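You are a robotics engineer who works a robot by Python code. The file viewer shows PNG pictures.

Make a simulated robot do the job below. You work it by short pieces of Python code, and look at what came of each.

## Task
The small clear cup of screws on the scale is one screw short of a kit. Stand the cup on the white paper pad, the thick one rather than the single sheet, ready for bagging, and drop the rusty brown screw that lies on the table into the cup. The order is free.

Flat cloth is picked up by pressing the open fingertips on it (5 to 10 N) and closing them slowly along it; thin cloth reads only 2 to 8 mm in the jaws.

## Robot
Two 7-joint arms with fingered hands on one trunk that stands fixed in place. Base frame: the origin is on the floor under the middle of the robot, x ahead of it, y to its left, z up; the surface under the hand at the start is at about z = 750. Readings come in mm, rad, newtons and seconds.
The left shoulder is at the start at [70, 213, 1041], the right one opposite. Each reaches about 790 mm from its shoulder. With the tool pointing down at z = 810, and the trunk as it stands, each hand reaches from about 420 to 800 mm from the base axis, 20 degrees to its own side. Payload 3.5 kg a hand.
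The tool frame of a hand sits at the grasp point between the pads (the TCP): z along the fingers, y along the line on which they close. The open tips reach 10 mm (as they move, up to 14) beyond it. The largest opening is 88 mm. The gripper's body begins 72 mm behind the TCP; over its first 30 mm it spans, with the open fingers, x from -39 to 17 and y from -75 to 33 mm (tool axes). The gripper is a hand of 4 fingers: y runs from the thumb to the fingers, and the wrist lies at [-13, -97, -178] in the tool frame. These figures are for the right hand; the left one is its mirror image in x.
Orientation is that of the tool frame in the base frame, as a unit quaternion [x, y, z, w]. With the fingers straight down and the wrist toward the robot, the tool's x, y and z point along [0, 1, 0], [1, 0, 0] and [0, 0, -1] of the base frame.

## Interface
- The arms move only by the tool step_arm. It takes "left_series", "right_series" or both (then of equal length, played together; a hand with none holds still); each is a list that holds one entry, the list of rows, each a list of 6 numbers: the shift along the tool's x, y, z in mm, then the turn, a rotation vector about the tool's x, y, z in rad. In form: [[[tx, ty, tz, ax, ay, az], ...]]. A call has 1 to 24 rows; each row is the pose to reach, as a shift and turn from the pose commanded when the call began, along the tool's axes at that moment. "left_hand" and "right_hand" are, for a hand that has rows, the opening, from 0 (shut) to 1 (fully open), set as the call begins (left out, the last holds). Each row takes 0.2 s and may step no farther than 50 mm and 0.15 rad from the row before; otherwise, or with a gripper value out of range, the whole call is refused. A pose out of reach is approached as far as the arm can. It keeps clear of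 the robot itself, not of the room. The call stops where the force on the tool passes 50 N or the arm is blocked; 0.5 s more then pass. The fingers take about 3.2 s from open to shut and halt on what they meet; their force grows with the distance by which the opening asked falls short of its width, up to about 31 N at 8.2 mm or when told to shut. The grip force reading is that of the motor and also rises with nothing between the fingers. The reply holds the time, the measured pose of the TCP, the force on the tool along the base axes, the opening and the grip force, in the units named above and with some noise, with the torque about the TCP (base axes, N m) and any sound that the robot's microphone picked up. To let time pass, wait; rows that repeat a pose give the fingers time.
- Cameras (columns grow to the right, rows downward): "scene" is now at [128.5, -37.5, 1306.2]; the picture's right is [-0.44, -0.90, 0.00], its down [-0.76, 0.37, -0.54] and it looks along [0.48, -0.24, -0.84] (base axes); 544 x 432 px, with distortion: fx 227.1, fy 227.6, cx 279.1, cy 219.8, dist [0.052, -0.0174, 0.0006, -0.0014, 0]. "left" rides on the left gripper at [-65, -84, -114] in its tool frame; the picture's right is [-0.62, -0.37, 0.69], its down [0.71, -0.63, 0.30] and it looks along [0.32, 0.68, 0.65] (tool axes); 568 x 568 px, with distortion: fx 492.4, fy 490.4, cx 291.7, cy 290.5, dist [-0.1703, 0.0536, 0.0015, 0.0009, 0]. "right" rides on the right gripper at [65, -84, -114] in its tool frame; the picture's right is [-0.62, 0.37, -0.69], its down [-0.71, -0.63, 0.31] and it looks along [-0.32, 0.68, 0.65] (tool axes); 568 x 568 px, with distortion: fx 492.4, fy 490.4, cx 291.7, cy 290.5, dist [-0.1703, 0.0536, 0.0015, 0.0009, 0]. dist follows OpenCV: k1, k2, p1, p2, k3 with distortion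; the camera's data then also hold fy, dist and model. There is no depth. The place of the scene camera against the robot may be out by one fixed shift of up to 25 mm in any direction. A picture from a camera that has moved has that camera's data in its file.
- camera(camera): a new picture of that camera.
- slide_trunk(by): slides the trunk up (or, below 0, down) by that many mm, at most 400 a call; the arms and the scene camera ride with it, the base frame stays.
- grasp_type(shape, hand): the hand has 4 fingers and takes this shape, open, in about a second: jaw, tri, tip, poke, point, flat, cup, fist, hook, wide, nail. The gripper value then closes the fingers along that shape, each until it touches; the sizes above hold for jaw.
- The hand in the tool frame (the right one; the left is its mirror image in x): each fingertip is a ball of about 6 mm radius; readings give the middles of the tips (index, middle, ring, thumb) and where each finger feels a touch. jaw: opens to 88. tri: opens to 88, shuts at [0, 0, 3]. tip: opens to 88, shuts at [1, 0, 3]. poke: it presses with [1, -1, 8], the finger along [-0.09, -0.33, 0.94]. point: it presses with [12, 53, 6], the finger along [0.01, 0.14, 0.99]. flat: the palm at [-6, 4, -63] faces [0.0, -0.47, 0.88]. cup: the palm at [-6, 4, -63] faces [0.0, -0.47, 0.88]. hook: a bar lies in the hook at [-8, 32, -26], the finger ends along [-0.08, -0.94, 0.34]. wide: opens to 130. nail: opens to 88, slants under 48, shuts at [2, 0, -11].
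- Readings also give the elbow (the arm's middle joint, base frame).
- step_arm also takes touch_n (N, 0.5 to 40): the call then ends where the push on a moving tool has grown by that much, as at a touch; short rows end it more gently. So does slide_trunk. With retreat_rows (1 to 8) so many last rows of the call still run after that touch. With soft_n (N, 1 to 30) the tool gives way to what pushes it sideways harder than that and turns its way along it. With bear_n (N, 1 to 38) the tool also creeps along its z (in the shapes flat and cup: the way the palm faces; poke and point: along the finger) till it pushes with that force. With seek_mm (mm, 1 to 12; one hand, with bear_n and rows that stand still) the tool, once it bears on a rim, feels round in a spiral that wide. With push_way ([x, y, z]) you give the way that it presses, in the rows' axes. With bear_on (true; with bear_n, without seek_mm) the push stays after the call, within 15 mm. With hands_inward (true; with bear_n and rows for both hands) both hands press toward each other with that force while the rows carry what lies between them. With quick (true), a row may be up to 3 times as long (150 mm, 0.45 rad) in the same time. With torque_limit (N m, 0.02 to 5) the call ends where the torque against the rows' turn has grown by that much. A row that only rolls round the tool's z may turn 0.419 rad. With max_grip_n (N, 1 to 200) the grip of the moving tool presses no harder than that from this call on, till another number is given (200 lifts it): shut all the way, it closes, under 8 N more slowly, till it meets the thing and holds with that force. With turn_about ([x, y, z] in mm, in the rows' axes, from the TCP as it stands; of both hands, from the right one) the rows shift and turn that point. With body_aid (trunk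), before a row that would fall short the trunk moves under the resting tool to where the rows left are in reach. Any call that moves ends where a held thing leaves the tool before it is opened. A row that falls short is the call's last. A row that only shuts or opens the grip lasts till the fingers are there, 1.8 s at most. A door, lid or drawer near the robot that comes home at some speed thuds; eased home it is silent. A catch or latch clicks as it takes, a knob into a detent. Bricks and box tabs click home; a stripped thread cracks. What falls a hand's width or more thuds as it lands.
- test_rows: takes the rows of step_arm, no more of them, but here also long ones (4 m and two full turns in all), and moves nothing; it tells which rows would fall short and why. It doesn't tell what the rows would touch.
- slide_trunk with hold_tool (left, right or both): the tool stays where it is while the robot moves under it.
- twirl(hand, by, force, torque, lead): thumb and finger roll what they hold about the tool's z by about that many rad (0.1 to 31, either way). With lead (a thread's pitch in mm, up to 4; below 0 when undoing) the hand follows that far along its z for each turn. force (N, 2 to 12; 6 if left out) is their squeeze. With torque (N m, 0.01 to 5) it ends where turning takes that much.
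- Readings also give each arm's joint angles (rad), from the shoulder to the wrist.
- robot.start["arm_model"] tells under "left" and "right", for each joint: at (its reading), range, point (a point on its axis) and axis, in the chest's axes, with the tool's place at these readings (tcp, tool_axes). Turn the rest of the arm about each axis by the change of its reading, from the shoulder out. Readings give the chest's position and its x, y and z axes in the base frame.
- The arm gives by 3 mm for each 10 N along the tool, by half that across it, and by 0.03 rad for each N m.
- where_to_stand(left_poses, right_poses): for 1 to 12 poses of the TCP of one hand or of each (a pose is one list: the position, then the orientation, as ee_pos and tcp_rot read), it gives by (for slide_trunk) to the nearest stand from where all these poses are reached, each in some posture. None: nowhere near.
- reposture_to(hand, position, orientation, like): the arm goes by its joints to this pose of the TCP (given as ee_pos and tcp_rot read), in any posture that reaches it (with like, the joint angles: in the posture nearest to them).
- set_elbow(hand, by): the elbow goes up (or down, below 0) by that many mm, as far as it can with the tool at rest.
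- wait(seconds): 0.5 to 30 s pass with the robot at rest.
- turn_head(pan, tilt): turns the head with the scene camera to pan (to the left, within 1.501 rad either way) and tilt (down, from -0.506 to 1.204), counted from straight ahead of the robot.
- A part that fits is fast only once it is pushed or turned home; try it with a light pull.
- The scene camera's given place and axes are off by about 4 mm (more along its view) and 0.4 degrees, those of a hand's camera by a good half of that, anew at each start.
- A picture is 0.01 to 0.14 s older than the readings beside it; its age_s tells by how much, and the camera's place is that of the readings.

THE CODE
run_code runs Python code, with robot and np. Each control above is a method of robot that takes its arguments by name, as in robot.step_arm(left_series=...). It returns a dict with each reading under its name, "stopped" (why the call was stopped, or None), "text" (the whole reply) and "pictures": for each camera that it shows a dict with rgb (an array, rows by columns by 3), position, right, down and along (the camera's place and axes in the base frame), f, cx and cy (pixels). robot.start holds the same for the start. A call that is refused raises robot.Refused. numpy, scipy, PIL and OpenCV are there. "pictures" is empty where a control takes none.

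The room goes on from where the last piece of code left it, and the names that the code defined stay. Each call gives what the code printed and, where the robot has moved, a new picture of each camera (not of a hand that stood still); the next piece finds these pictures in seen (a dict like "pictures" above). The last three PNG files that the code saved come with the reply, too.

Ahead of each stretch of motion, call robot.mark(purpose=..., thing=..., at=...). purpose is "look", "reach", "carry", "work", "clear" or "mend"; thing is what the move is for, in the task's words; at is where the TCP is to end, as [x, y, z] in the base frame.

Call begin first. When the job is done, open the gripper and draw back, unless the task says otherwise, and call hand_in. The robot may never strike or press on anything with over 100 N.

Request:
begin()

```text
The code runs in /workdir/runs/start0.
time_s: 0.0
left_ee_pos: [538.0, 166.1, 1104.0]
left_tcp_rot: [0.707, 0.707, 0.0, -0.001]
left_force: [0.0, -0.9, -0.6]
left_moment: [-0.05, -0.01, -0.02]
left_grip_width: 87.6
left_grip_force: 0.0
left_shape: jaw
left_fingertips: [[-5.5, 49.2, 1.1], [9.1, 49.3, 2.9], [23.3, 49.7, -0.3], [-0.1, -49.3, 1.8]]
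left_joint angles: [2.913, 0.182, 0.41, 1.628, 0.536, -0.632, -0.195]
left_elbow: [161.9, 255.3, 1321.3]
right_ee_pos: [502.3, -251.2, 1090.1]
right_tcp_rot: [0.707, 0.707, -0.001, -0.001]
right_force: [0.1, -0.1, 0.7]
right_moment: [-0.01, -0.03, 0.04]
right_grip_width: 87.7
right_grip_force: 0.1
right_shape: jaw
right_fingertips: [[4.8, 49.1, 2.4], [-9.6, 49.7, 2.3], [-23.3, 50.3, 0.2], [0.3, -49.6, 1.0]]
right_joint angles: [2.965, 0.525, 0.506, 1.77, 0.843, -0.503, -0.485]
right_elbow: [140.4, -347.8, 1296.2]
trunk travel left (down, up): [-604.0, 236.0]
chest position: [2.6, -0.1, 1040.6]
chest axes: [[1.0, 0.0, -0.0025], [0.0, 1.0, 0.0005], [0.0025, -0.0005, 1.0]]
head pan, tilt: [-0.456, 1.0]
at 0 s; pictures: scene, right, left
```

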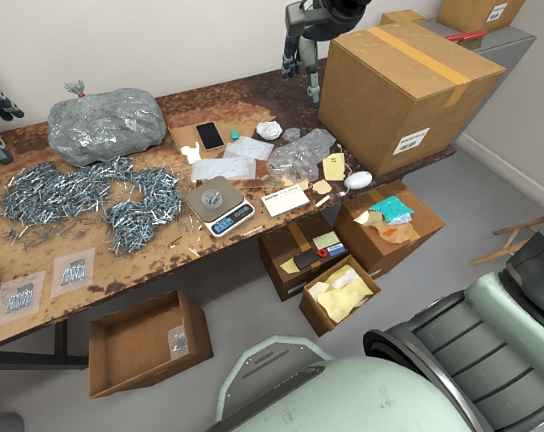

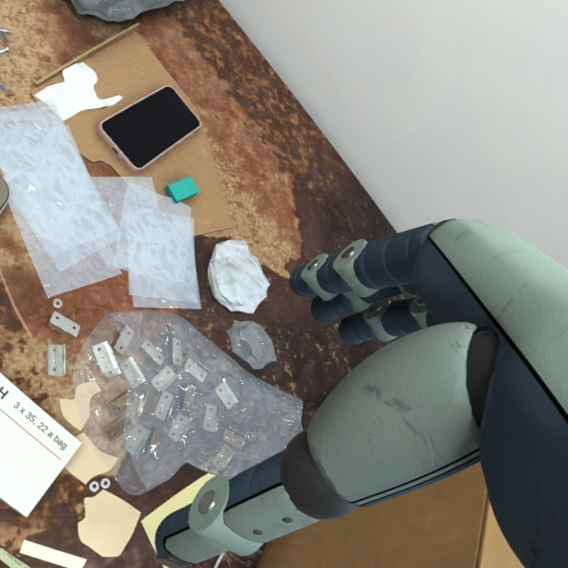

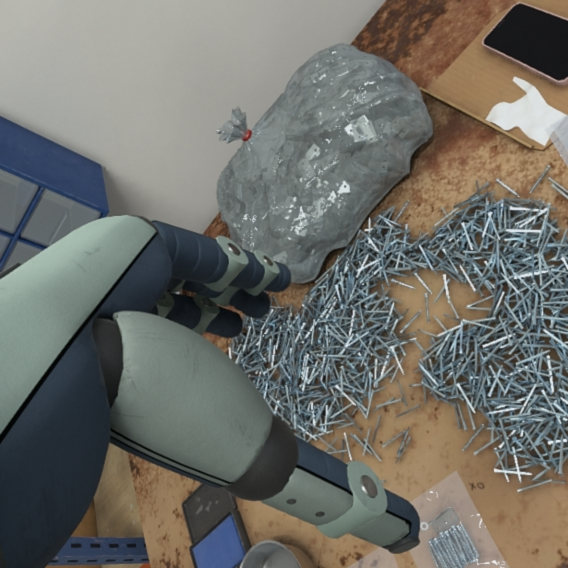

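```python
import cv2, json
from PIL import Image
print(robot.start.keys())
P=robot.start['pictures']
for k,v in P.items():
    print(k,{a:b for a,b in v.items() if a!='rgb'})
def crop(pic,x0,y0,x1,y1,s,name):
    im=Image.fromarray(np.asarray(pic['rgb']).astype(np.uint8)).crop((x0,y0,x1,y1)).resize(((x1-x0)*s,(y1-y0)*s),Image.BICUBIC)
    im.save(name)
crop(P['scene'],150,130,370,290,5,'a.png')
crop(P['scene'],0,0,544,432,2,'b.png')
print(robot.start['arm_model'])
```

```text
dict_keys(['stopped', 'text', 'time_s', 'left_ee_pos', 'left_tcp_rot', 'left_force', 'left_moment', 'left_grip_width', 'left_grip_force', 'left_shape', 'left_fingertips', 'left_joint angles', 'left_elbow', 'right_ee_pos', 'right_tcp_rot', 'right_force', 'right_moment', 'right_grip_width', 'right_grip_force', 'right_shape', 'right_fingertips', 'right_joint angles', 'right_elbow', 'trunk travel left (down, up)', 'chest position', 'chest axes', 'head pan, tilt', 'pictures', 'arm_model'])
scene {'position': array([ 128.5,  -37.5, 1306.2]), 'right': array([-4.398e-01, -8.981e-01,  7.000e-04]), 'down': array([-0.7572,  0.3704, -0.538 ]), 'along': array([ 0.4829, -0.2371, -0.8429]), 'f': 227.1, 'cx': 279.1, 'cy': 219.8, 'fy': 227.6, 'dist': array([ 0.052 , -0.0174,  0.0006, -0.0014,  0.    ]), 'model': 'radial', 'age_s': 0.027}
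right {'position': array([ 417.7, -187.3, 1202.6]), 'right': array([ 0.3675, -0.6202,  0.693 ]), 'down': array([-0.6312, -0.7136, -0.3039]), 'along': array([ 0.6831, -0.3258, -0.6537]), 'f': 492.4, 'cx': 291.7, 'cy': 290.5, 'fy': 490.4, 'dist': array([-0.1703,  0.0536,  0.0015,  0.0009,  0.    ]), 'model': 'radial', 'age_s': 0.048}
left {'position': array([ 452.8,  101. , 1218.5]), 'right': array([-0.3696, -0.619 , -0.693 ]), 'down': array([-0.6296,  0.7154, -0.3032]), 'along': array([ 0.6834,  0.3242, -0.6541]), 'f': 492.4, 'cx': 291.7, 'cy': 290.5, 'fy': 490.4, 'dist': array([-0.1703,  0.0536,  0.0015,  0.0009,  0.    ]), 'model': 'radial', 'age_s': 0.027}
{'left': {'at': [2.91278, 0.18134, 0.41015, 1.62892, 0.53599, -0.63129, -0.19618], 'range': [[-1.15192, 2.96706], [-0.40143, 2.56563], [-2.56563, 2.56563], [0.03491, 2.51327], [-1.46608, 1.46608], [-2.00713, 2.00713], [-3.00197, 3.00197]], 'point': [[67.4, 145.9, 0.3], [67.4, 213.4, 0.2], [86.9, 229.4, 85.1], [158.9, 255.4, 279.1], [365.2, 170.9, 264.2], [433.8, 179.2, 243.1], [467.1, 179.2, 199.3]], 'axis': [[0.0, -1.0, 0.0005], [-0.9745, 0.0001, 0.2245], [-0.2208, -0.1808, -0.9584], [0.3514, 0.9019, -0.2511], [0.2732, 0.1577, 0.9489], [0.1552, -0.9808, 0.1183], [-0.6051, 0.0003, 0.7962]], 'slides': [False, False, False, False, False, False, False], 'tcp': [531.4, 166.5, 65.7], 'tool_axes': [[0.0001, 1.0, -0.0004], [1.0, -0.0001, 0.0041], [0.0041, -0.0004, -1.0]]}, 'right': {'at': [2.96601, 0.52569, 0.50667, 1.77029, 0.84352, -0.50335, -0.48555], 'range': [[-1.15192, 2.96706], [-0.40143, 2.56563], [-2.56563, 2.56563], [0.03491, 2.51327], [-1.46608, 1.46608], [-2.00713, 2.00713], [-3.00197, 3.00197]], 'point': [[67.4, -144.9, 0.4], [67.4, -212.4, 0.4], [80.6, -256.8, 75.9], [137.5, -348.2, 254.5], [336.5, -246.9, 261.1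], [399.4, -263.2, 229.3], [432.7, -263.2, 185.5]], 'axis': [[0.0, -1.0, 0.0005], [0.985, -0.0001, -0.1723], [0.149, -0.5015, 0.8522], [-0.4024, 0.7565, 0.5155], [-0.325, 0.4084, -0.853], [-0.3717, -0.8845, -0.2818], [0.605, -0.0006, -0.7962]], 'slides': [False, False, False, False, False, False, False], 'tcp': [497.0, -250.7, 51.9], 'tool_axes': [[0.0002, 1.0, -0.0006], [1.0, -0.0002, 0.004], [0.004, -0.0006, -1.0]]}}
at 0 s; pictures: a.png, b.png
```

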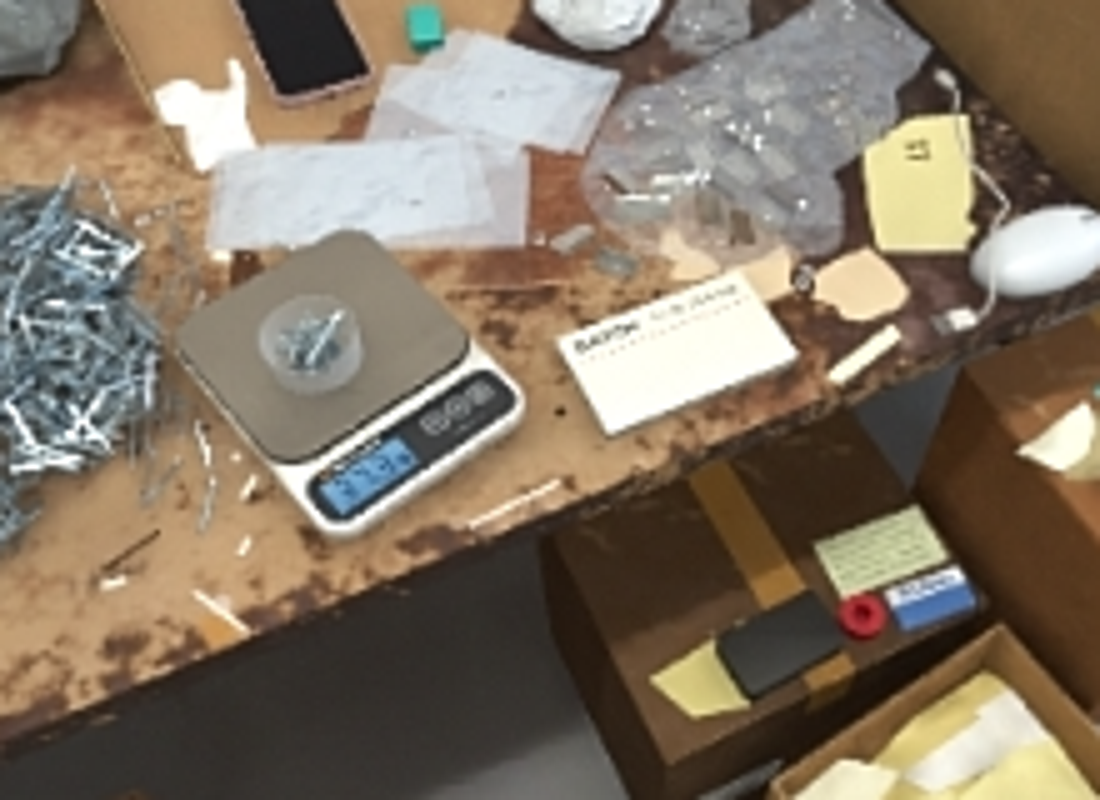

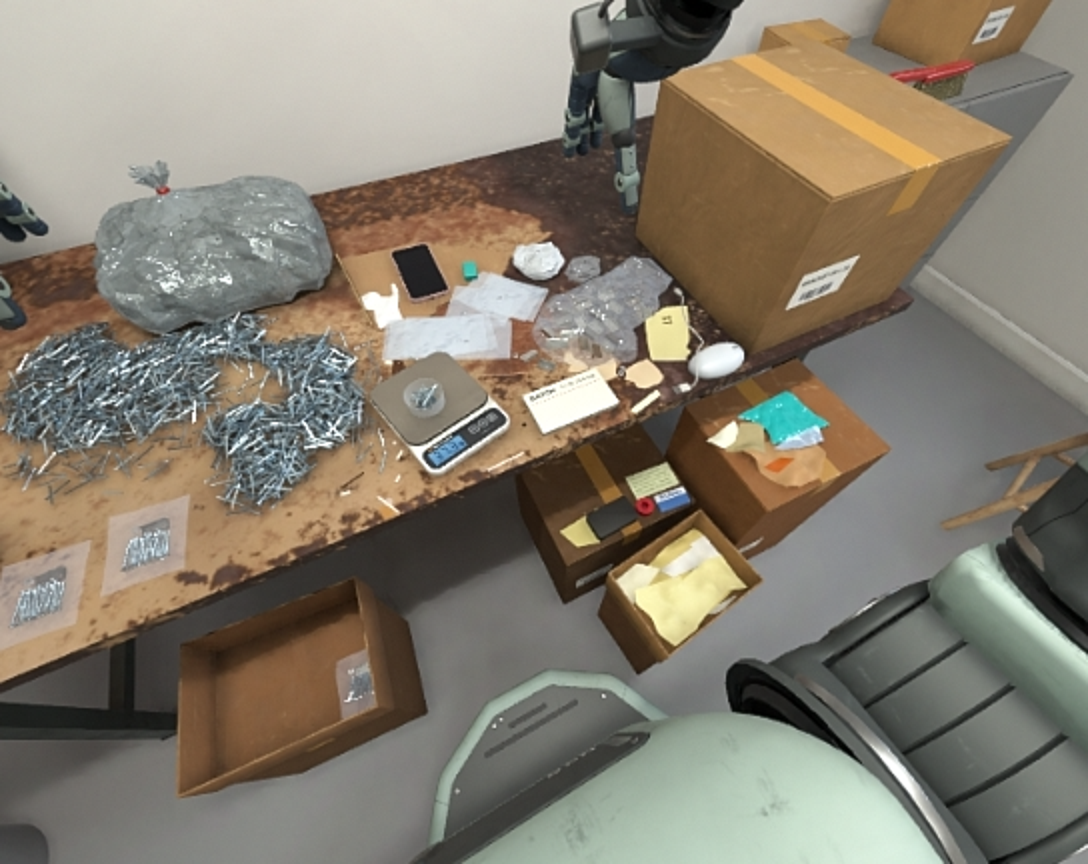

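```python
from scipy.spatial.transform import Rotation as Rot
def Kof(p): return np.array([[p['f'],0,p['cx']],[0,p.get('fy',p['f']),p['cy']],[0,0,1.]])
def ray(p,u,v):
    n=cv2.undistortPointsIter(np.array([[[u,v]]],float),Kof(p),np.array(p['dist'],float),None,None,(3,100,1e-9))[0,0] if hasattr(cv2,'undistortPointsIter') else cv2.undistortPoints(np.array([[[u,v]]],float),Kof(p),np.array(p['dist'],float))[0,0]
    d=n[0]*np.array(p['right'])+n[1]*np.array(p['down'])+np.array(p['along'])
    return np.array(p['position'],float),d/np.linalg.norm(d)
def onz(p,u,v,z):
    o,d=ray(p,u,v); return o+d*(z-o[2])/d[2]
def proj(p,X):
    X=np.atleast_2d(np.array(X,float))-p['position']
    c=np.stack([X@p['right'],X@p['down'],X@p['along']],1)
    return cv2.projectPoints(c,np.zeros(3),np.zeros(3),Kof(p),np.array(p['dist'],float))[0][:,0]
def tri(obs):
    A=np.zeros((3,3));b=np.zeros(3);rs=[]
    for p,u,v in obs:
        o,d=ray(p,u,v);M=np.eye(3)-np.outer(d,d);A+=M;b+=M@o;rs.append((o,M))
    X=np.linalg.solve(A,b)
    return X,[round(float(np.linalg.norm(M@(X-o))),1) for o,M in rs]
np.set_printoptions(precision=2,suppress=True)
S=P['scene'];R0=P['right'];L0=P['left']
def A(x,y): return (150+x/5-.4,130+y/5-.4)
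for n,(x,y),z in [('cup',(310,345),790),('screw1',(103,570),752),('screw2',(160,532),752),('pad1',(557,342),758),('pad2',(739,268),758),('pad3',(797,354),758),('pad4',(610,434),758),('sc1',(175,340),775),('sc2',(355,225),775),('sc3',(528,405),770),('sc4',(335,538),770)]:
    print(n,onz(S,*A(x,y),z))
# pad corners in right
print(tri([(S,*A(739,268)),(R0,81,443)]))
print(tri([(S,*A(797,354)),(R0,27,516)]))
print(tri([(S,*A(425,22)),(R0,182,186)]))
print(tri([(S,*A(615,262)),(R0,57,360)]))
print(tri([(S,*A(235,62)),(R0,121,98),(L0,515,78)]))
print(tri([(R0,121,98),(L0,515,78)]))
ims=[np.asarray(robot.camera(camera='scene')['pictures']['scene']['rgb']).astype(float) for i in range(8)]
Sm=dict(S);Sm['rgb']=np.mean(ims,0).astype(np.uint8)
crop(Sm,160,170,260,260,10,'a.png')
crop(R0,0,280,200,568,4,'b.png')
```

```text
cup [572.98 -41.46 790.  ]
screw1 [506.47 101.91 752.  ]
screw2 [516.24  69.67 752.  ]
pad1 [ 537.42 -176.76  758.  ]
pad2 [ 540.95 -304.86  758.  ]
pad3 [ 465.22 -303.58  758.  ]
pad4 [ 462.54 -177.35  758.  ]
sc1 [623.5   27.59 775.  ]
sc2 [665.64 -95.44 775.  ]
sc3 [ 493.95 -140.43  770.  ]
sc4 [459.52 -15.11 770.  ]
(array([ 551.05, -309.17,  745.48]), [1.9, 1.9])
(array([ 474.98, -309.64,  742.77]), [1.4, 1.4])
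(array([ 848.63, -206.32,  764.88]), [1.9, 1.9])
(array([ 598.96, -242.95,  736.09]), [1.2, 1.2])
(array([899.41, -72.03, 739.16]), [1.4, 1.0, 2.3])
(array([898.25, -71.92, 741.33]), [1.5, 1.5])
at 0 s; pictures: a.png, b.png
```

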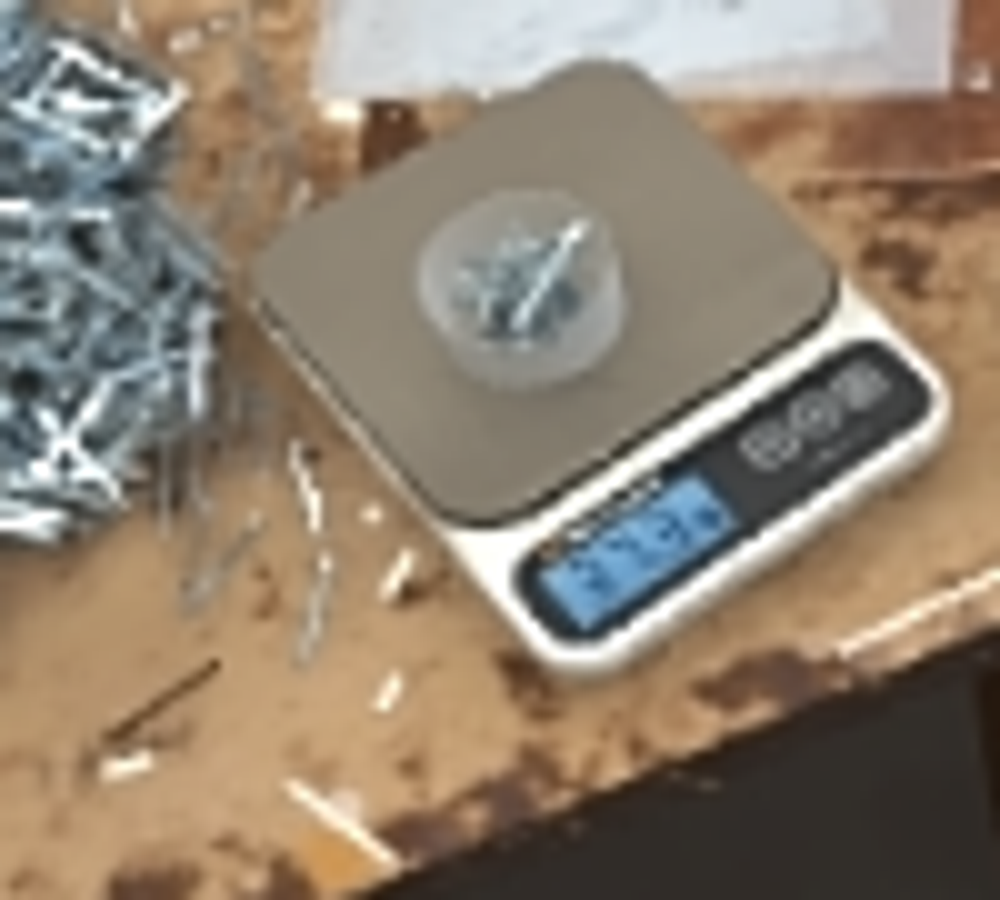

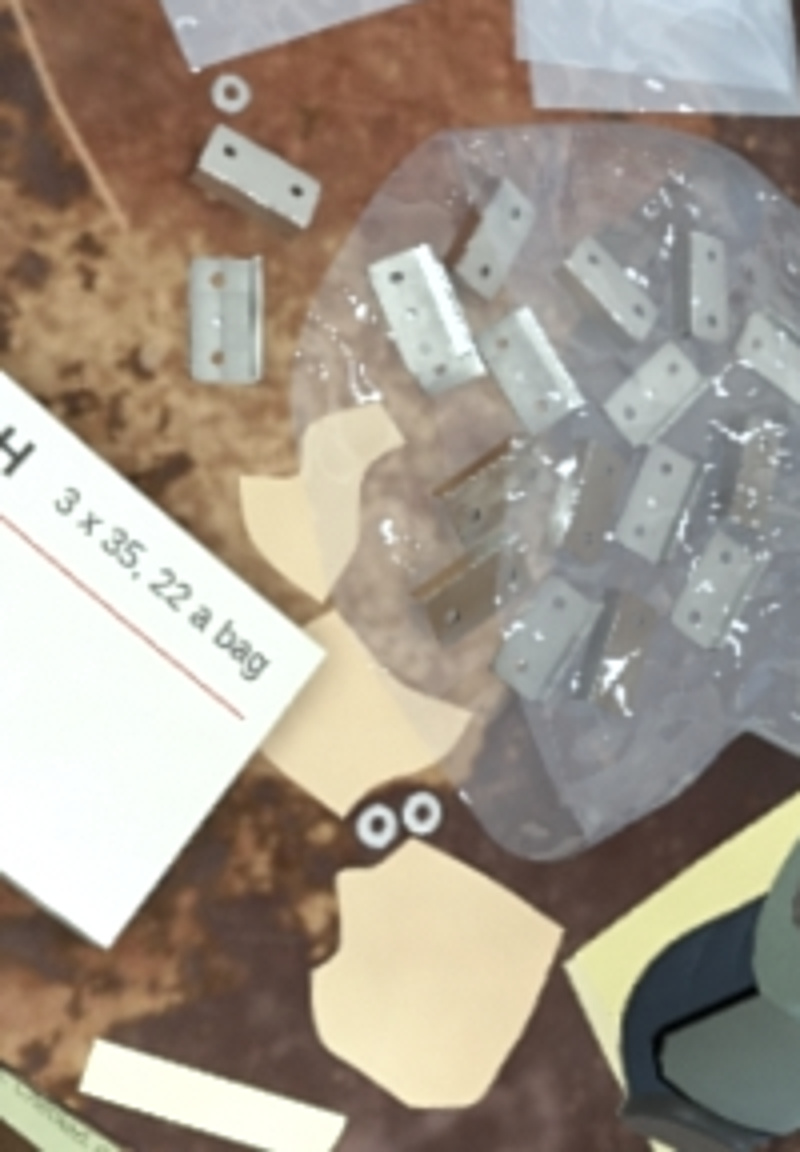

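```python
def avg(cam,n=6):
    ps=[robot.camera(camera=cam)['pictures'][cam] for i in range(n)]
    p=dict(ps[0]);p['rgb']=np.mean([np.asarray(q['rgb']).astype(float) for q in ps],0).astype(np.uint8)
    for k in ['position','right','down','along']: p[k]=np.mean([q[k] for q in ps],0)
    return p
def ortho(p,z,x0,x1,y0,y1,s,name=None,grid=50):
    xs=np.arange(x1,x0,-1/s);ys=np.arange(y1,y0,-1/s)
    X,Y=np.meshgrid(xs,ys,indexing='ij')
    Pn=np.stack([X.ravel(),Y.ravel(),np.full(X.size,z)],1)
    D=Pn-p['position'];c=np.stack([D@p['right'],D@p['down'],D@p['along']],1)
    a=c[:,0]/c[:,2];b=c[:,1]/c[:,2];r2=a*a+b*b;k1,k2,p1,p2,k3=p['dist']
    f=1+k1*r2+k2*r2*r2
    u=(a*f+2*p1*a*b+p2*(r2+2*a*a))*p['f']+p['cx'];v=(b*f+p1*(r2+2*b*b)+2*p2*a*b)*p['fy']+p['cy']
    bad=(c[:,2]<1)|(r2>3);u[bad]=-9
    im=cv2.remap(np.asarray(p['rgb']).astype(np.uint8),u.reshape(X.shape).astype(np.float32),v.reshape(X.shape).astype(np.float32),cv2.INTER_CUBIC)
    if grid:
        ov=im.copy()
        for x in range(int(np.ceil(x0/grid))*grid,int(x1),grid):
            r=int(round((x1-x)*s));cv2.line(ov,(0,r),(im.shape[1],r),(0,255,0),1);cv2.putText(ov,str(x),(2,r-2),0,.45,(255,0,0),1);cv2.putText(im,str(x),(2,r-2),0,.45,(255,0,0),1)
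        for y in range(int(np.ceil(y0/grid))*grid,int(y1),grid):
            r=int(round((y1-y)*s));cv2.line(ov,(r,0),(r,im.shape[0]),(0,255,0),1);cv2.putText(ov,str(y),(r+2,12),0,.45,(255,0,0),1);cv2.putText(im,str(y),(r+2,12),0,.45,(255,0,0),1)
        im=cv2.addWeighted(ov,.3,im,.7,0)
    if name: Image.fromarray(im).save(name)
    return im
R0=avg('right');L0=avg('left')
ortho(Sm,750,400,1000,-450,350,1.4,'a.png')
ortho(R0,750,400,1000,-450,350,1.4,'b.png')
ortho(L0,750,400,1000,-450,350,1.4,'c.png');
```

```text
at 0 s; pictures: a.png, b.png, c.png
```

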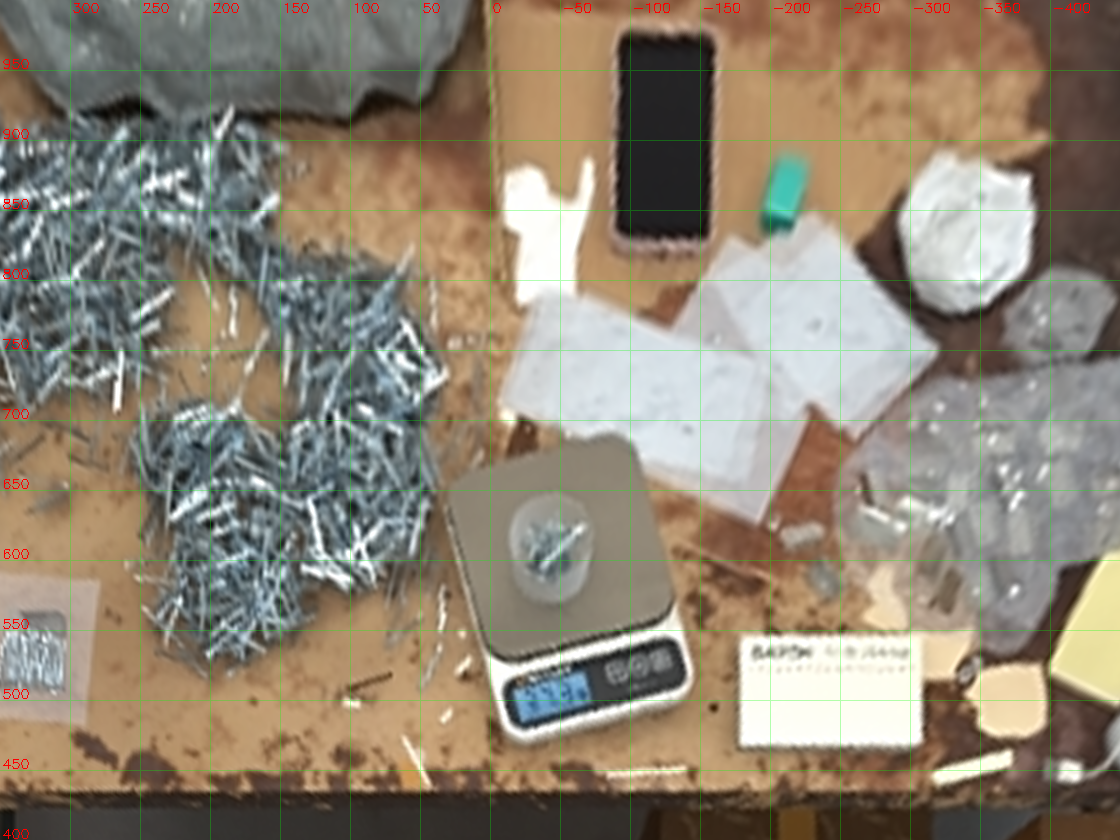

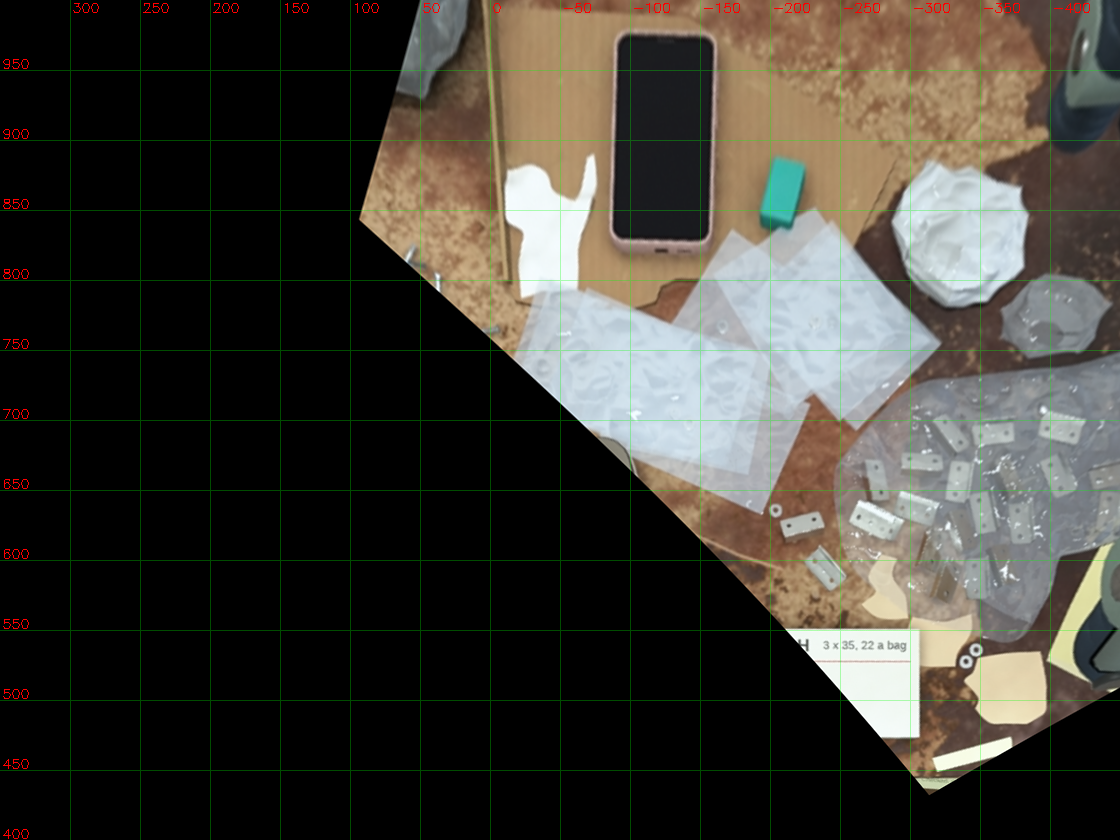

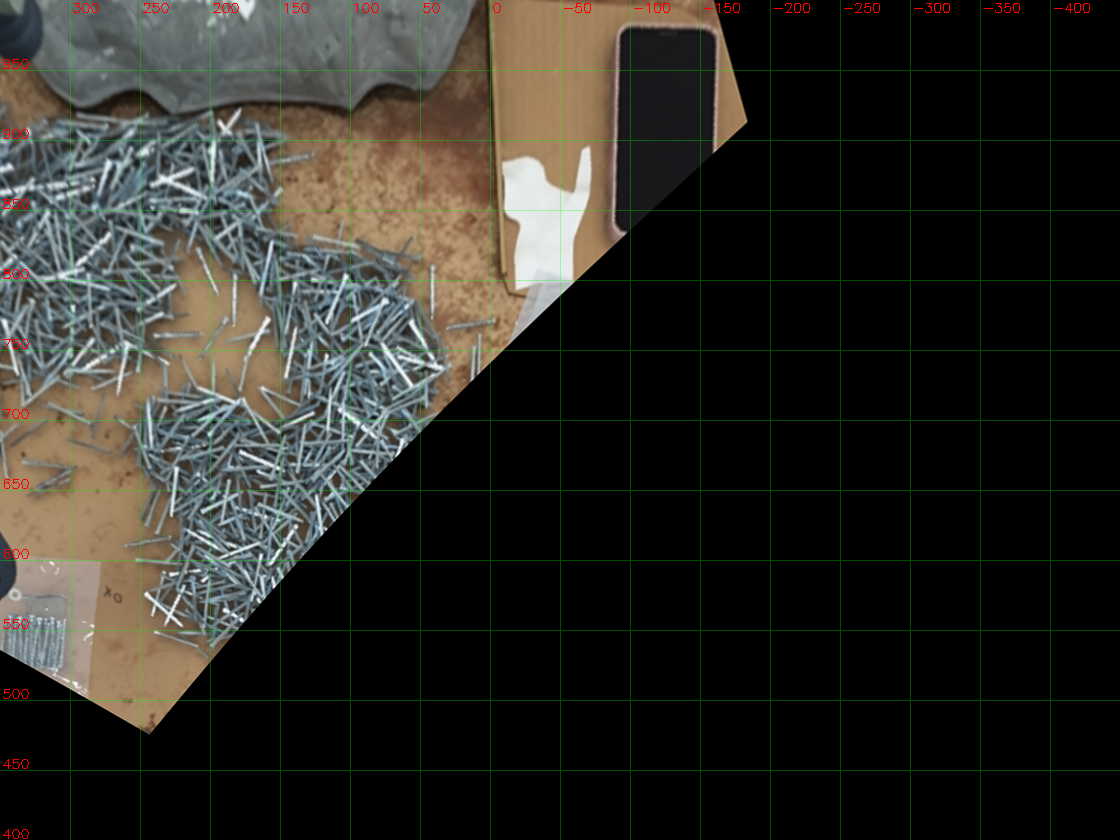

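```python
from scipy.spatial.transform import Slerp
RD=Rot.from_matrix(np.array([[0,1,0],[1,0,0],[0,0,-1.]]).T)
def Ry(deg): return Rot.from_euler('z',deg,degrees=True)*RD
cmd={'p':np.array(robot.start['right_ee_pos'],float),'R':Rot.from_quat(robot.start['right_tcp_rot'])}
def rows_for(poses):
    p0,Rr=cmd['p'],cmd['R']
    return [list(map(float,np.r_[Rr.inv().apply(np.array(p)-p0),(Rr.inv()*R).as_rotvec()])) for p,R in poses]
way=[([510,-90,960],Ry(8)),([517,10,885],Ry(14)),([523,86,820],Ry(17)),([523,86,752],Ry(17)),([523,86,840],Ry(17)),([580,-42,840],Ry(17)),([580,-42,790],Ry(17)),([580,-42,840],Ry(17)),([510,-243,830],Ry(5)),([510,-243,770],Ry(5))]
r=robot.test_rows(right_series=[rows_for(way)])
print(r['text'])
print(robot.where_to_stand(right_poses=[list(map(float,np.r_[p,R.as_quat()])) for p,R in way])['text'])
```

```text
every row is in reach
right fingertips at the last pose, as now bent (base frame): [[558.0, -234.0, 768.0], [560.0, -248.0, 767.0], [562.0, -262.0, 770.0], [460.0, -247.0, 769.0]]
by: 0.0
at 0 s; pictures: scene
```

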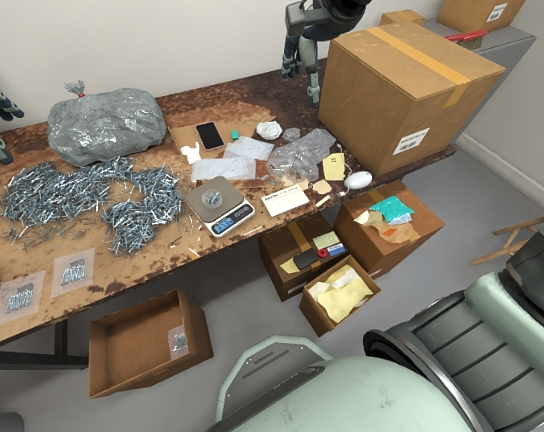

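```python
def show(r):
    print('stopped:',r['stopped'],'t',r['time_s'])
    for k in ['ee_pos','tcp_rot','force','moment','grip_width','grip_force','fingertips','joint angles','elbow']:
        print(' ',k,r.get('right_'+k))
    for l in r['text'].split('\n'):
        if not l.startswith(('left_','time_s','chest axes','head')) and not any(l.startswith('right_'+k+':') for k in ['ee_pos','tcp_rot','force','moment','grip_width','grip_force','fingertips','joint angles','elbow']): print('  |',l)
def play(poses,hand=None,**kw):
    a=dict(right_series=[rows_for(poses)],**kw)
    if hand is not None: a['right_hand']=float(hand)
    r=robot.step_arm(**a)
    if r['stopped'] or 'bear_n' in kw:
        cmd['p']=np.array(r['right_ee_pos'],float);cmd['R']=Rot.from_quat(r['right_tcp_rot'])
    else:
        cmd['p']=np.array(poses[-1][0],float);cmd['R']=poses[-1][1]
    show(r);return r
def line(p,R,n,ease=True):
    sl=Slerp([0,1],Rot.concatenate([cmd['R'],R]));out=[]
    for i in range(1,n+1):
        t=i/n
        if ease: t=.5*t+.5*(3*t*t-2*t**3)
        out.append((cmd['p']+(np.array(p,float)-cmd['p'])*t,sl(min(t,1))))
    return out
def bez(pts,R,n,ease=True):
    pts=[cmd['p']]+[np.array(q,float) for q in pts]
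    sl=Slerp([0,1],Rot.concatenate([cmd['R'],R]));out=[]
    for i in range(1,n+1):
        t=i/n
        if ease: t=.5*t+.5*(3*t*t-2*t**3)
        q=list(pts)
        while len(q)>1: q=[a*(1-t)+b*t for a,b in zip(q[:-1],q[1:])]
        out.append((q[0],sl(min(t,1))))
    return out
robot.mark(purpose='reach',thing='rusty brown screw',at=[513,-70,945])
r=robot.grasp_type(shape='nail',hand='right');show(r)
r=play(line([513,-70,945],Ry(9),8),hand=0.2)
R1=avg('right');S1=avg('scene')
crop(R1,0,100,300,450,3,'a.png')
```

```text
stopped: None t 0.9
  ee_pos [502.7, -251.3, 1090.3]
  tcp_rot [0.707, 0.707, -0.001, -0.001]
  force [0.1, -0.4, -0.1]
  moment [-0.01, -0.02, 0.02]
  grip_width 88.1
  grip_force 0.0
  fingertips [[0.3, 48.9, 2.1], [-7.4, -3.1, -34.7], [-21.7, -6.0, -41.8], [0.3, -49.6, 1.0]]
  joint angles [2.965, 0.525, 0.506, 1.768, 0.843, -0.506, -0.487]
  elbow [140.4, -347.8, 1296.2]
  | right_shape: nail
  | trunk travel left (down, up): [-604.0, 236.0]
  | chest position: [2.6, -0.1, 1040.6]
stopped: None t 3.5
  ee_pos [511.9, -69.6, 944.3]
  tcp_rot [0.651, 0.759, 0.002, 0.0]
  force [-0.2, 0.3, -0.6]
  moment [-0.05, 0.01, 0.02]
  grip_width 17.8
  grip_force 0.0
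  fingertips [[2.2, 14.8, -9.4], [-6.7, -3.4, -40.8], [-21.0, -6.3, -46.5], [1.6, -14.5, -12.9]]
  joint angles [2.51, 0.295, 0.866, 1.936, 0.808, -0.061, -0.126]
  elbow [255.3, -274.2, 1262.8]
  | right_shape: nail
  | right joints allow a turn about the tool's z of: [1.222, -3.84]
  | trunk travel left (down, up): [-604.0, 236.0]
  | chest position: [4.2, -0.7, 1039.8]
at 4 s; pictures: scene, right, a.png
```

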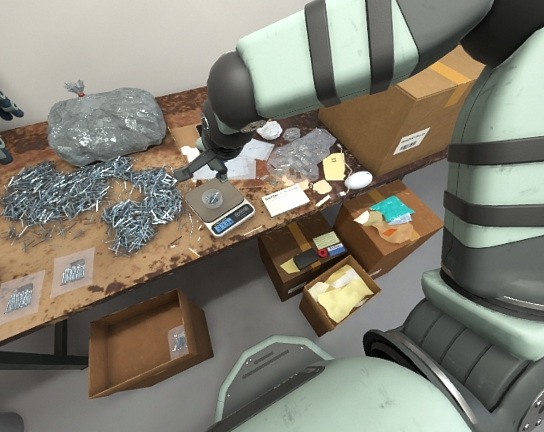

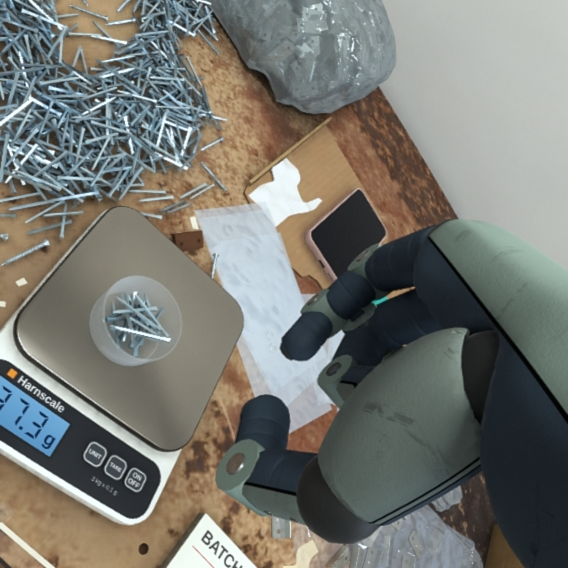

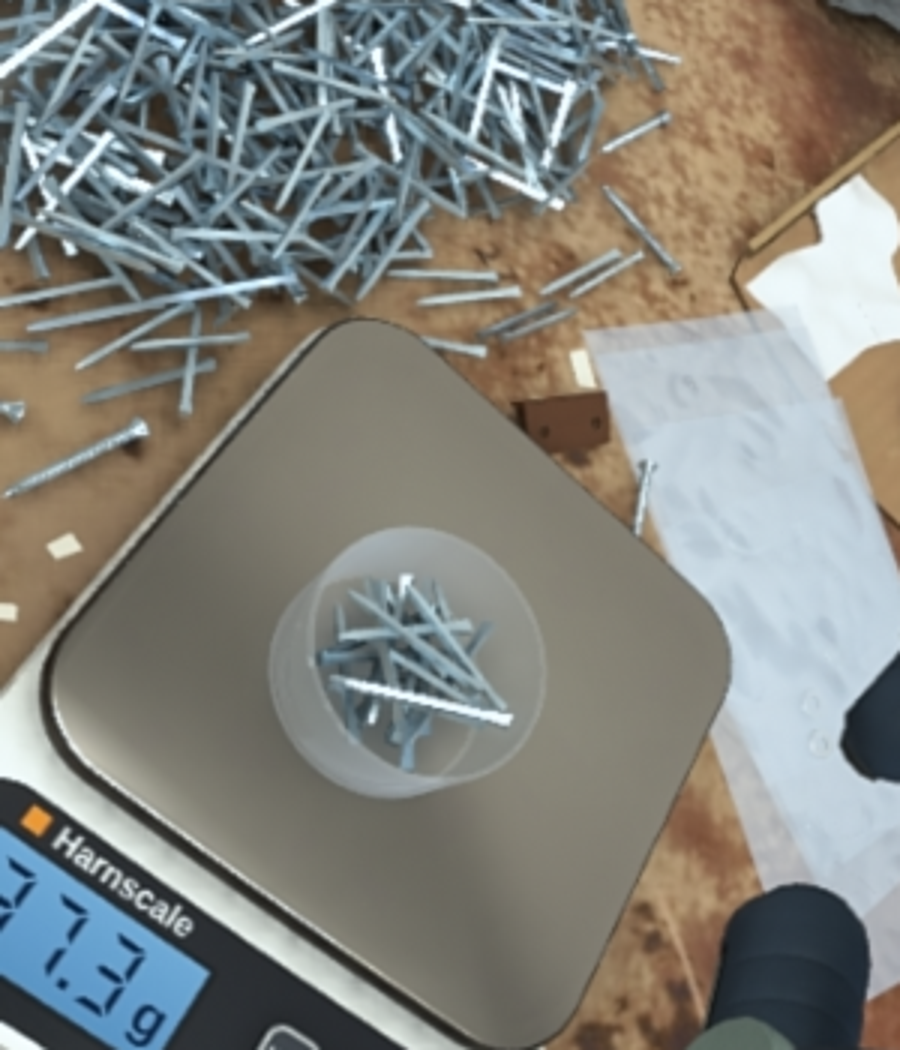

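```python
a=ortho(R0,750,500,900,-300,100,2,None);b=ortho(R1,750,500,900,-300,100,2,None)
Image.fromarray(np.hstack([a,b])).save('a.png')
crop(R1,130,490,260,568,8,'b.png')
crop(R1,70,260,200,380,8,'c.png')
print(tri([(R0,121,98),(R1,321,200.5)]))
```

```text
(array([886.64, -74.42, 750.09]), [0.3, 0.3])
at 4 s; pictures: a.png, b.png, c.png
```

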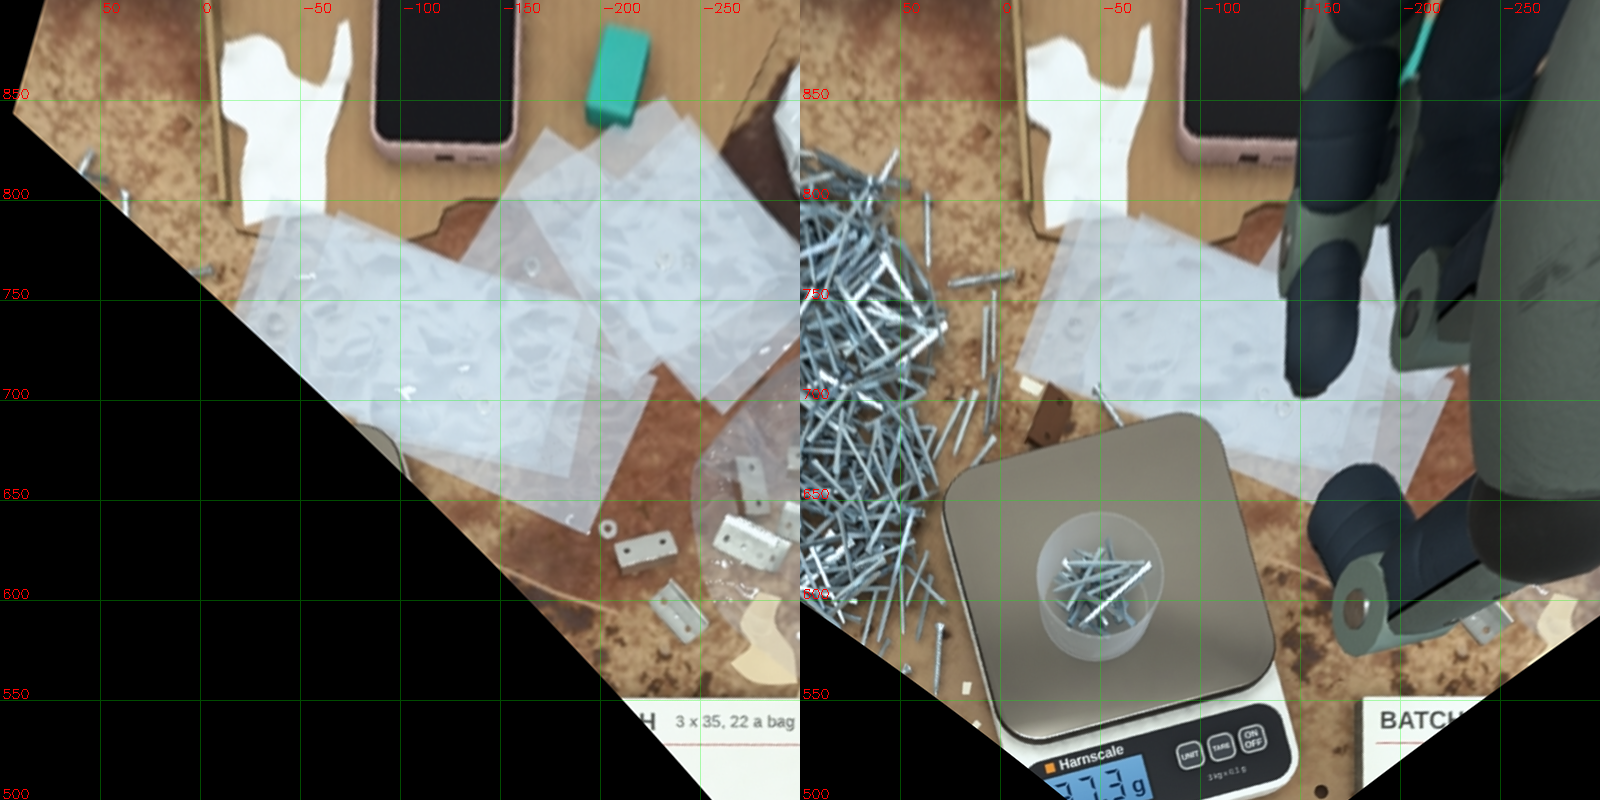

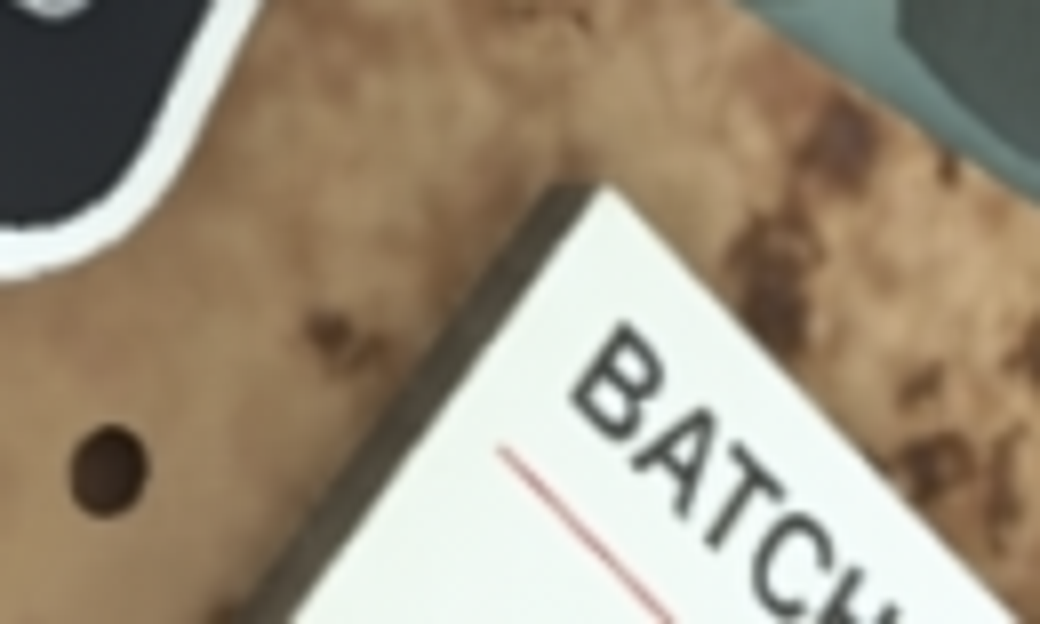

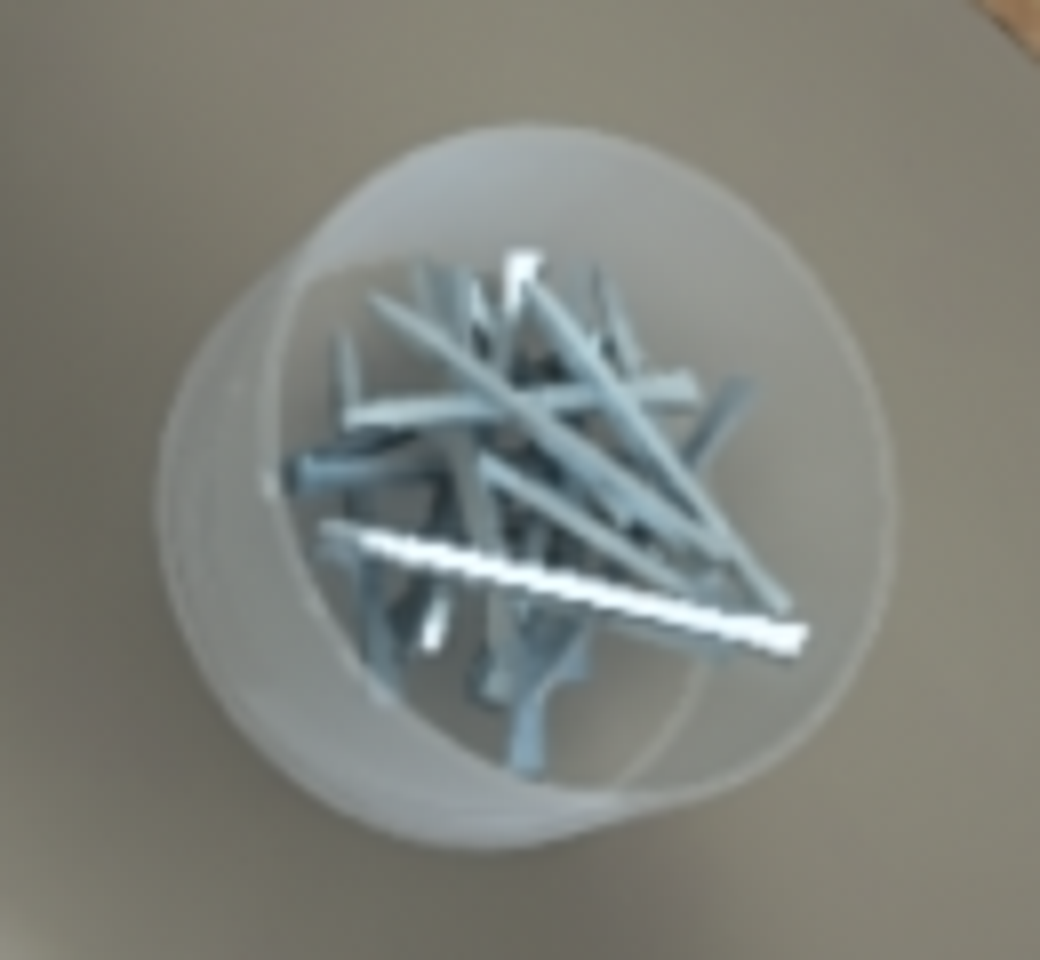

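```python
robot.mark(purpose='reach',thing='rusty brown screw',at=[518,30,865])
r=play(line([518,30,865],Ry(14),5))
R2=avg('right');S2=avg('scene')
crop(R2,0,150,330,480,3,'a.png')
```

```text
stopped: None t 5.0
  ee_pos [517.9, 29.8, 865.1]
  tcp_rot [0.617, 0.787, 0.0, 0.002]
  force [-0.7, -0.1, 1.5]
  moment [0.01, 0.01, 0.0]
  grip_width 17.8
  grip_force 0.1
  fingertips [[2.2, 14.8, -9.4], [-6.7, -3.4, -40.8], [-21.0, -6.3, -46.5], [1.6, -14.5, -12.9]]
  joint angles [2.29, -0.003, 0.892, 1.768, 0.744, 0.065, -0.047]
  elbow [303.9, -189.6, 1220.5]
  | right_shape: nail
  | right joints allow a turn about the tool's z of: [0.698, -2.618]
  | trunk travel left (down, up): [-604.0, 236.0]
  | chest position: [4.4, -0.3, 1039.8]
at 5 s; pictures: scene, right, a.png
```

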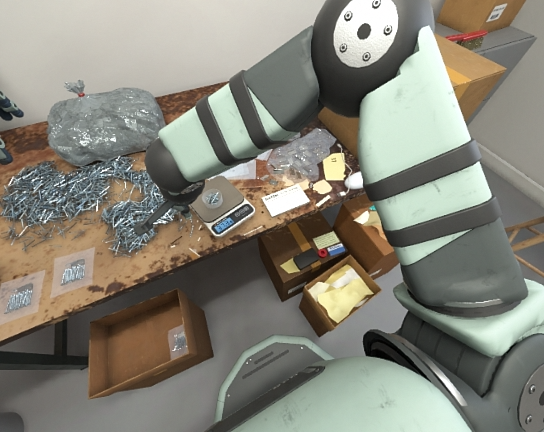

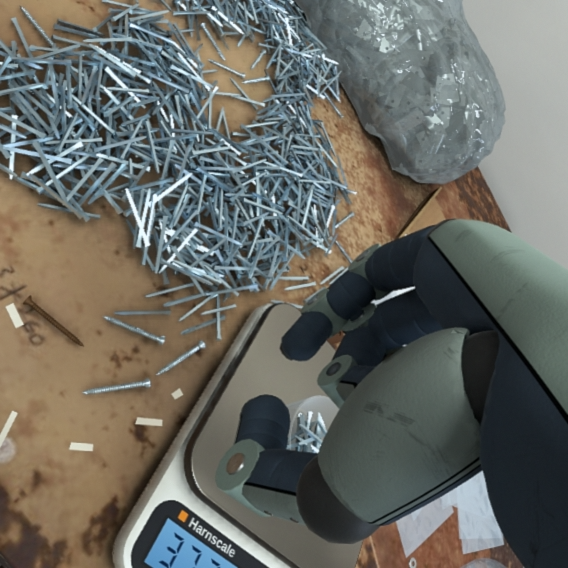

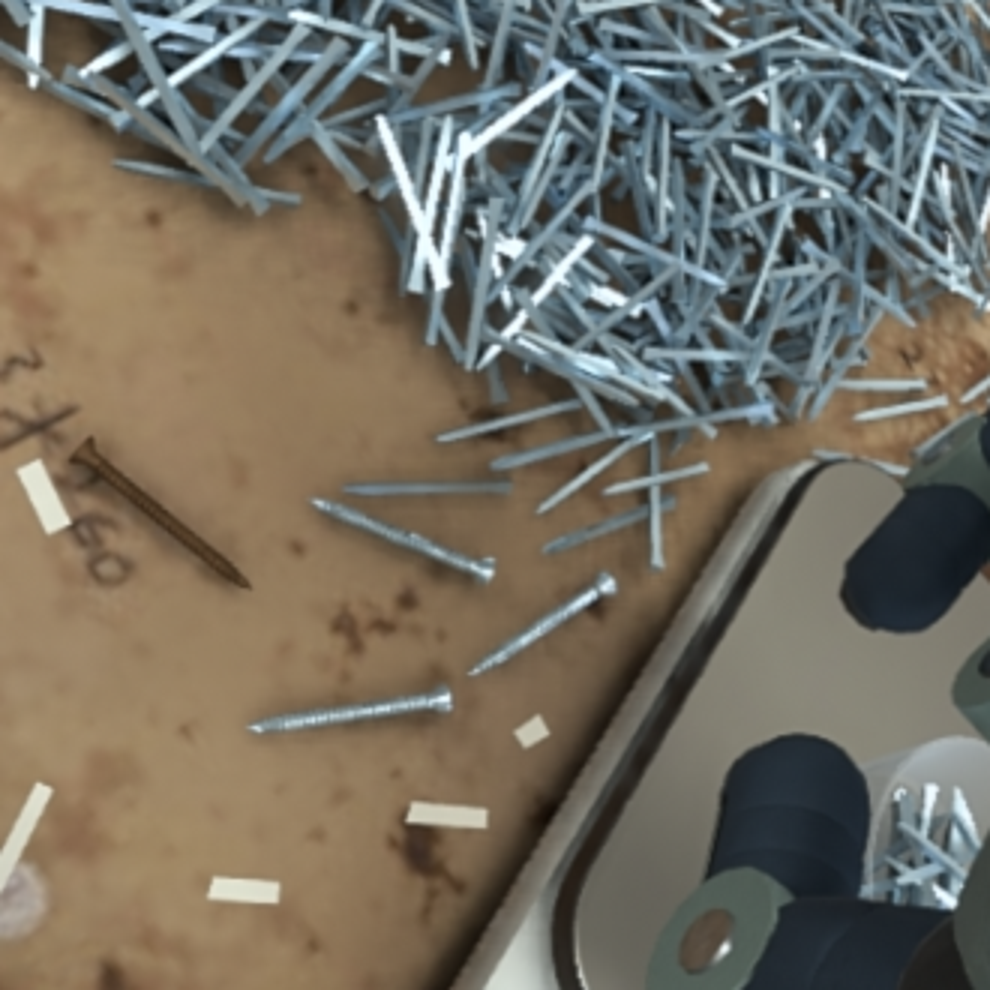

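```python
def C(x,y,x0,y0,s): return (x0+(x+.5)/s-.5,y0+(y+.5)/s-.5)
h=onz(R2,*C(82,450,0,150,3),752.5);t=onz(R2,*C(251,588,0,150,3),751)
print(h,t,(h+t)/2,np.linalg.norm(h-t),np.degrees(np.arctan2(*(t-h)[[1,0]]))+90)
print('scrap',tri([(R1,*C(64,546,0,100,3)),(R2,*C(532,732,0,150,3))]))
print('head',tri([(R1,*C(139,429,0,100,3)),(R2,*C(607,584,0,150,3))]))
print('tip',tri([(R1,*C(5,496,0,100,3)),(R2,*C(470,675,0,150,3))]))
print('end',tri([(R1,*C(185,413,0,100,3)),(R2,*C(657,566,0,150,3))]))
print('logo',tri([(R1,*C(36,821,0,100,3)),(R2,183,516)]))
a=ortho(R1,751,470,670,-60,140,4,None,grid=20);b=ortho(R2,751,470,670,-60,140,4,None,grid=20)
Image.fromarray(np.hstack([a,b])).save('a.png')
a=ortho(R1,775,470,670,-150,50,4,None,grid=20);b=ortho(R2,775,470,670,-150,50,4,None,grid=20)
Image.fromarray(np.hstack([a,b])).save('b.png')
```

```text
[515.27  99.54 752.5 ] [526.8   67.65 751.  ] [521.03  83.59 751.75] 33.94337864833041 19.88772747960482
scrap (array([559.  ,  17.74, 744.25]), [0.2, 0.2])
head (array([588.58,  30.72, 747.61]), [0.5, 0.5])
tip (array([555.16,  33.14, 744.24]), [0.1, 0.1])
end (array([597.95,  28.  , 751.78]), [0.5, 0.5])
logo (array([512.09, -24.63, 762.97]), [0.2, 0.2])
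at 5 s; pictures: a.png, b.png
```

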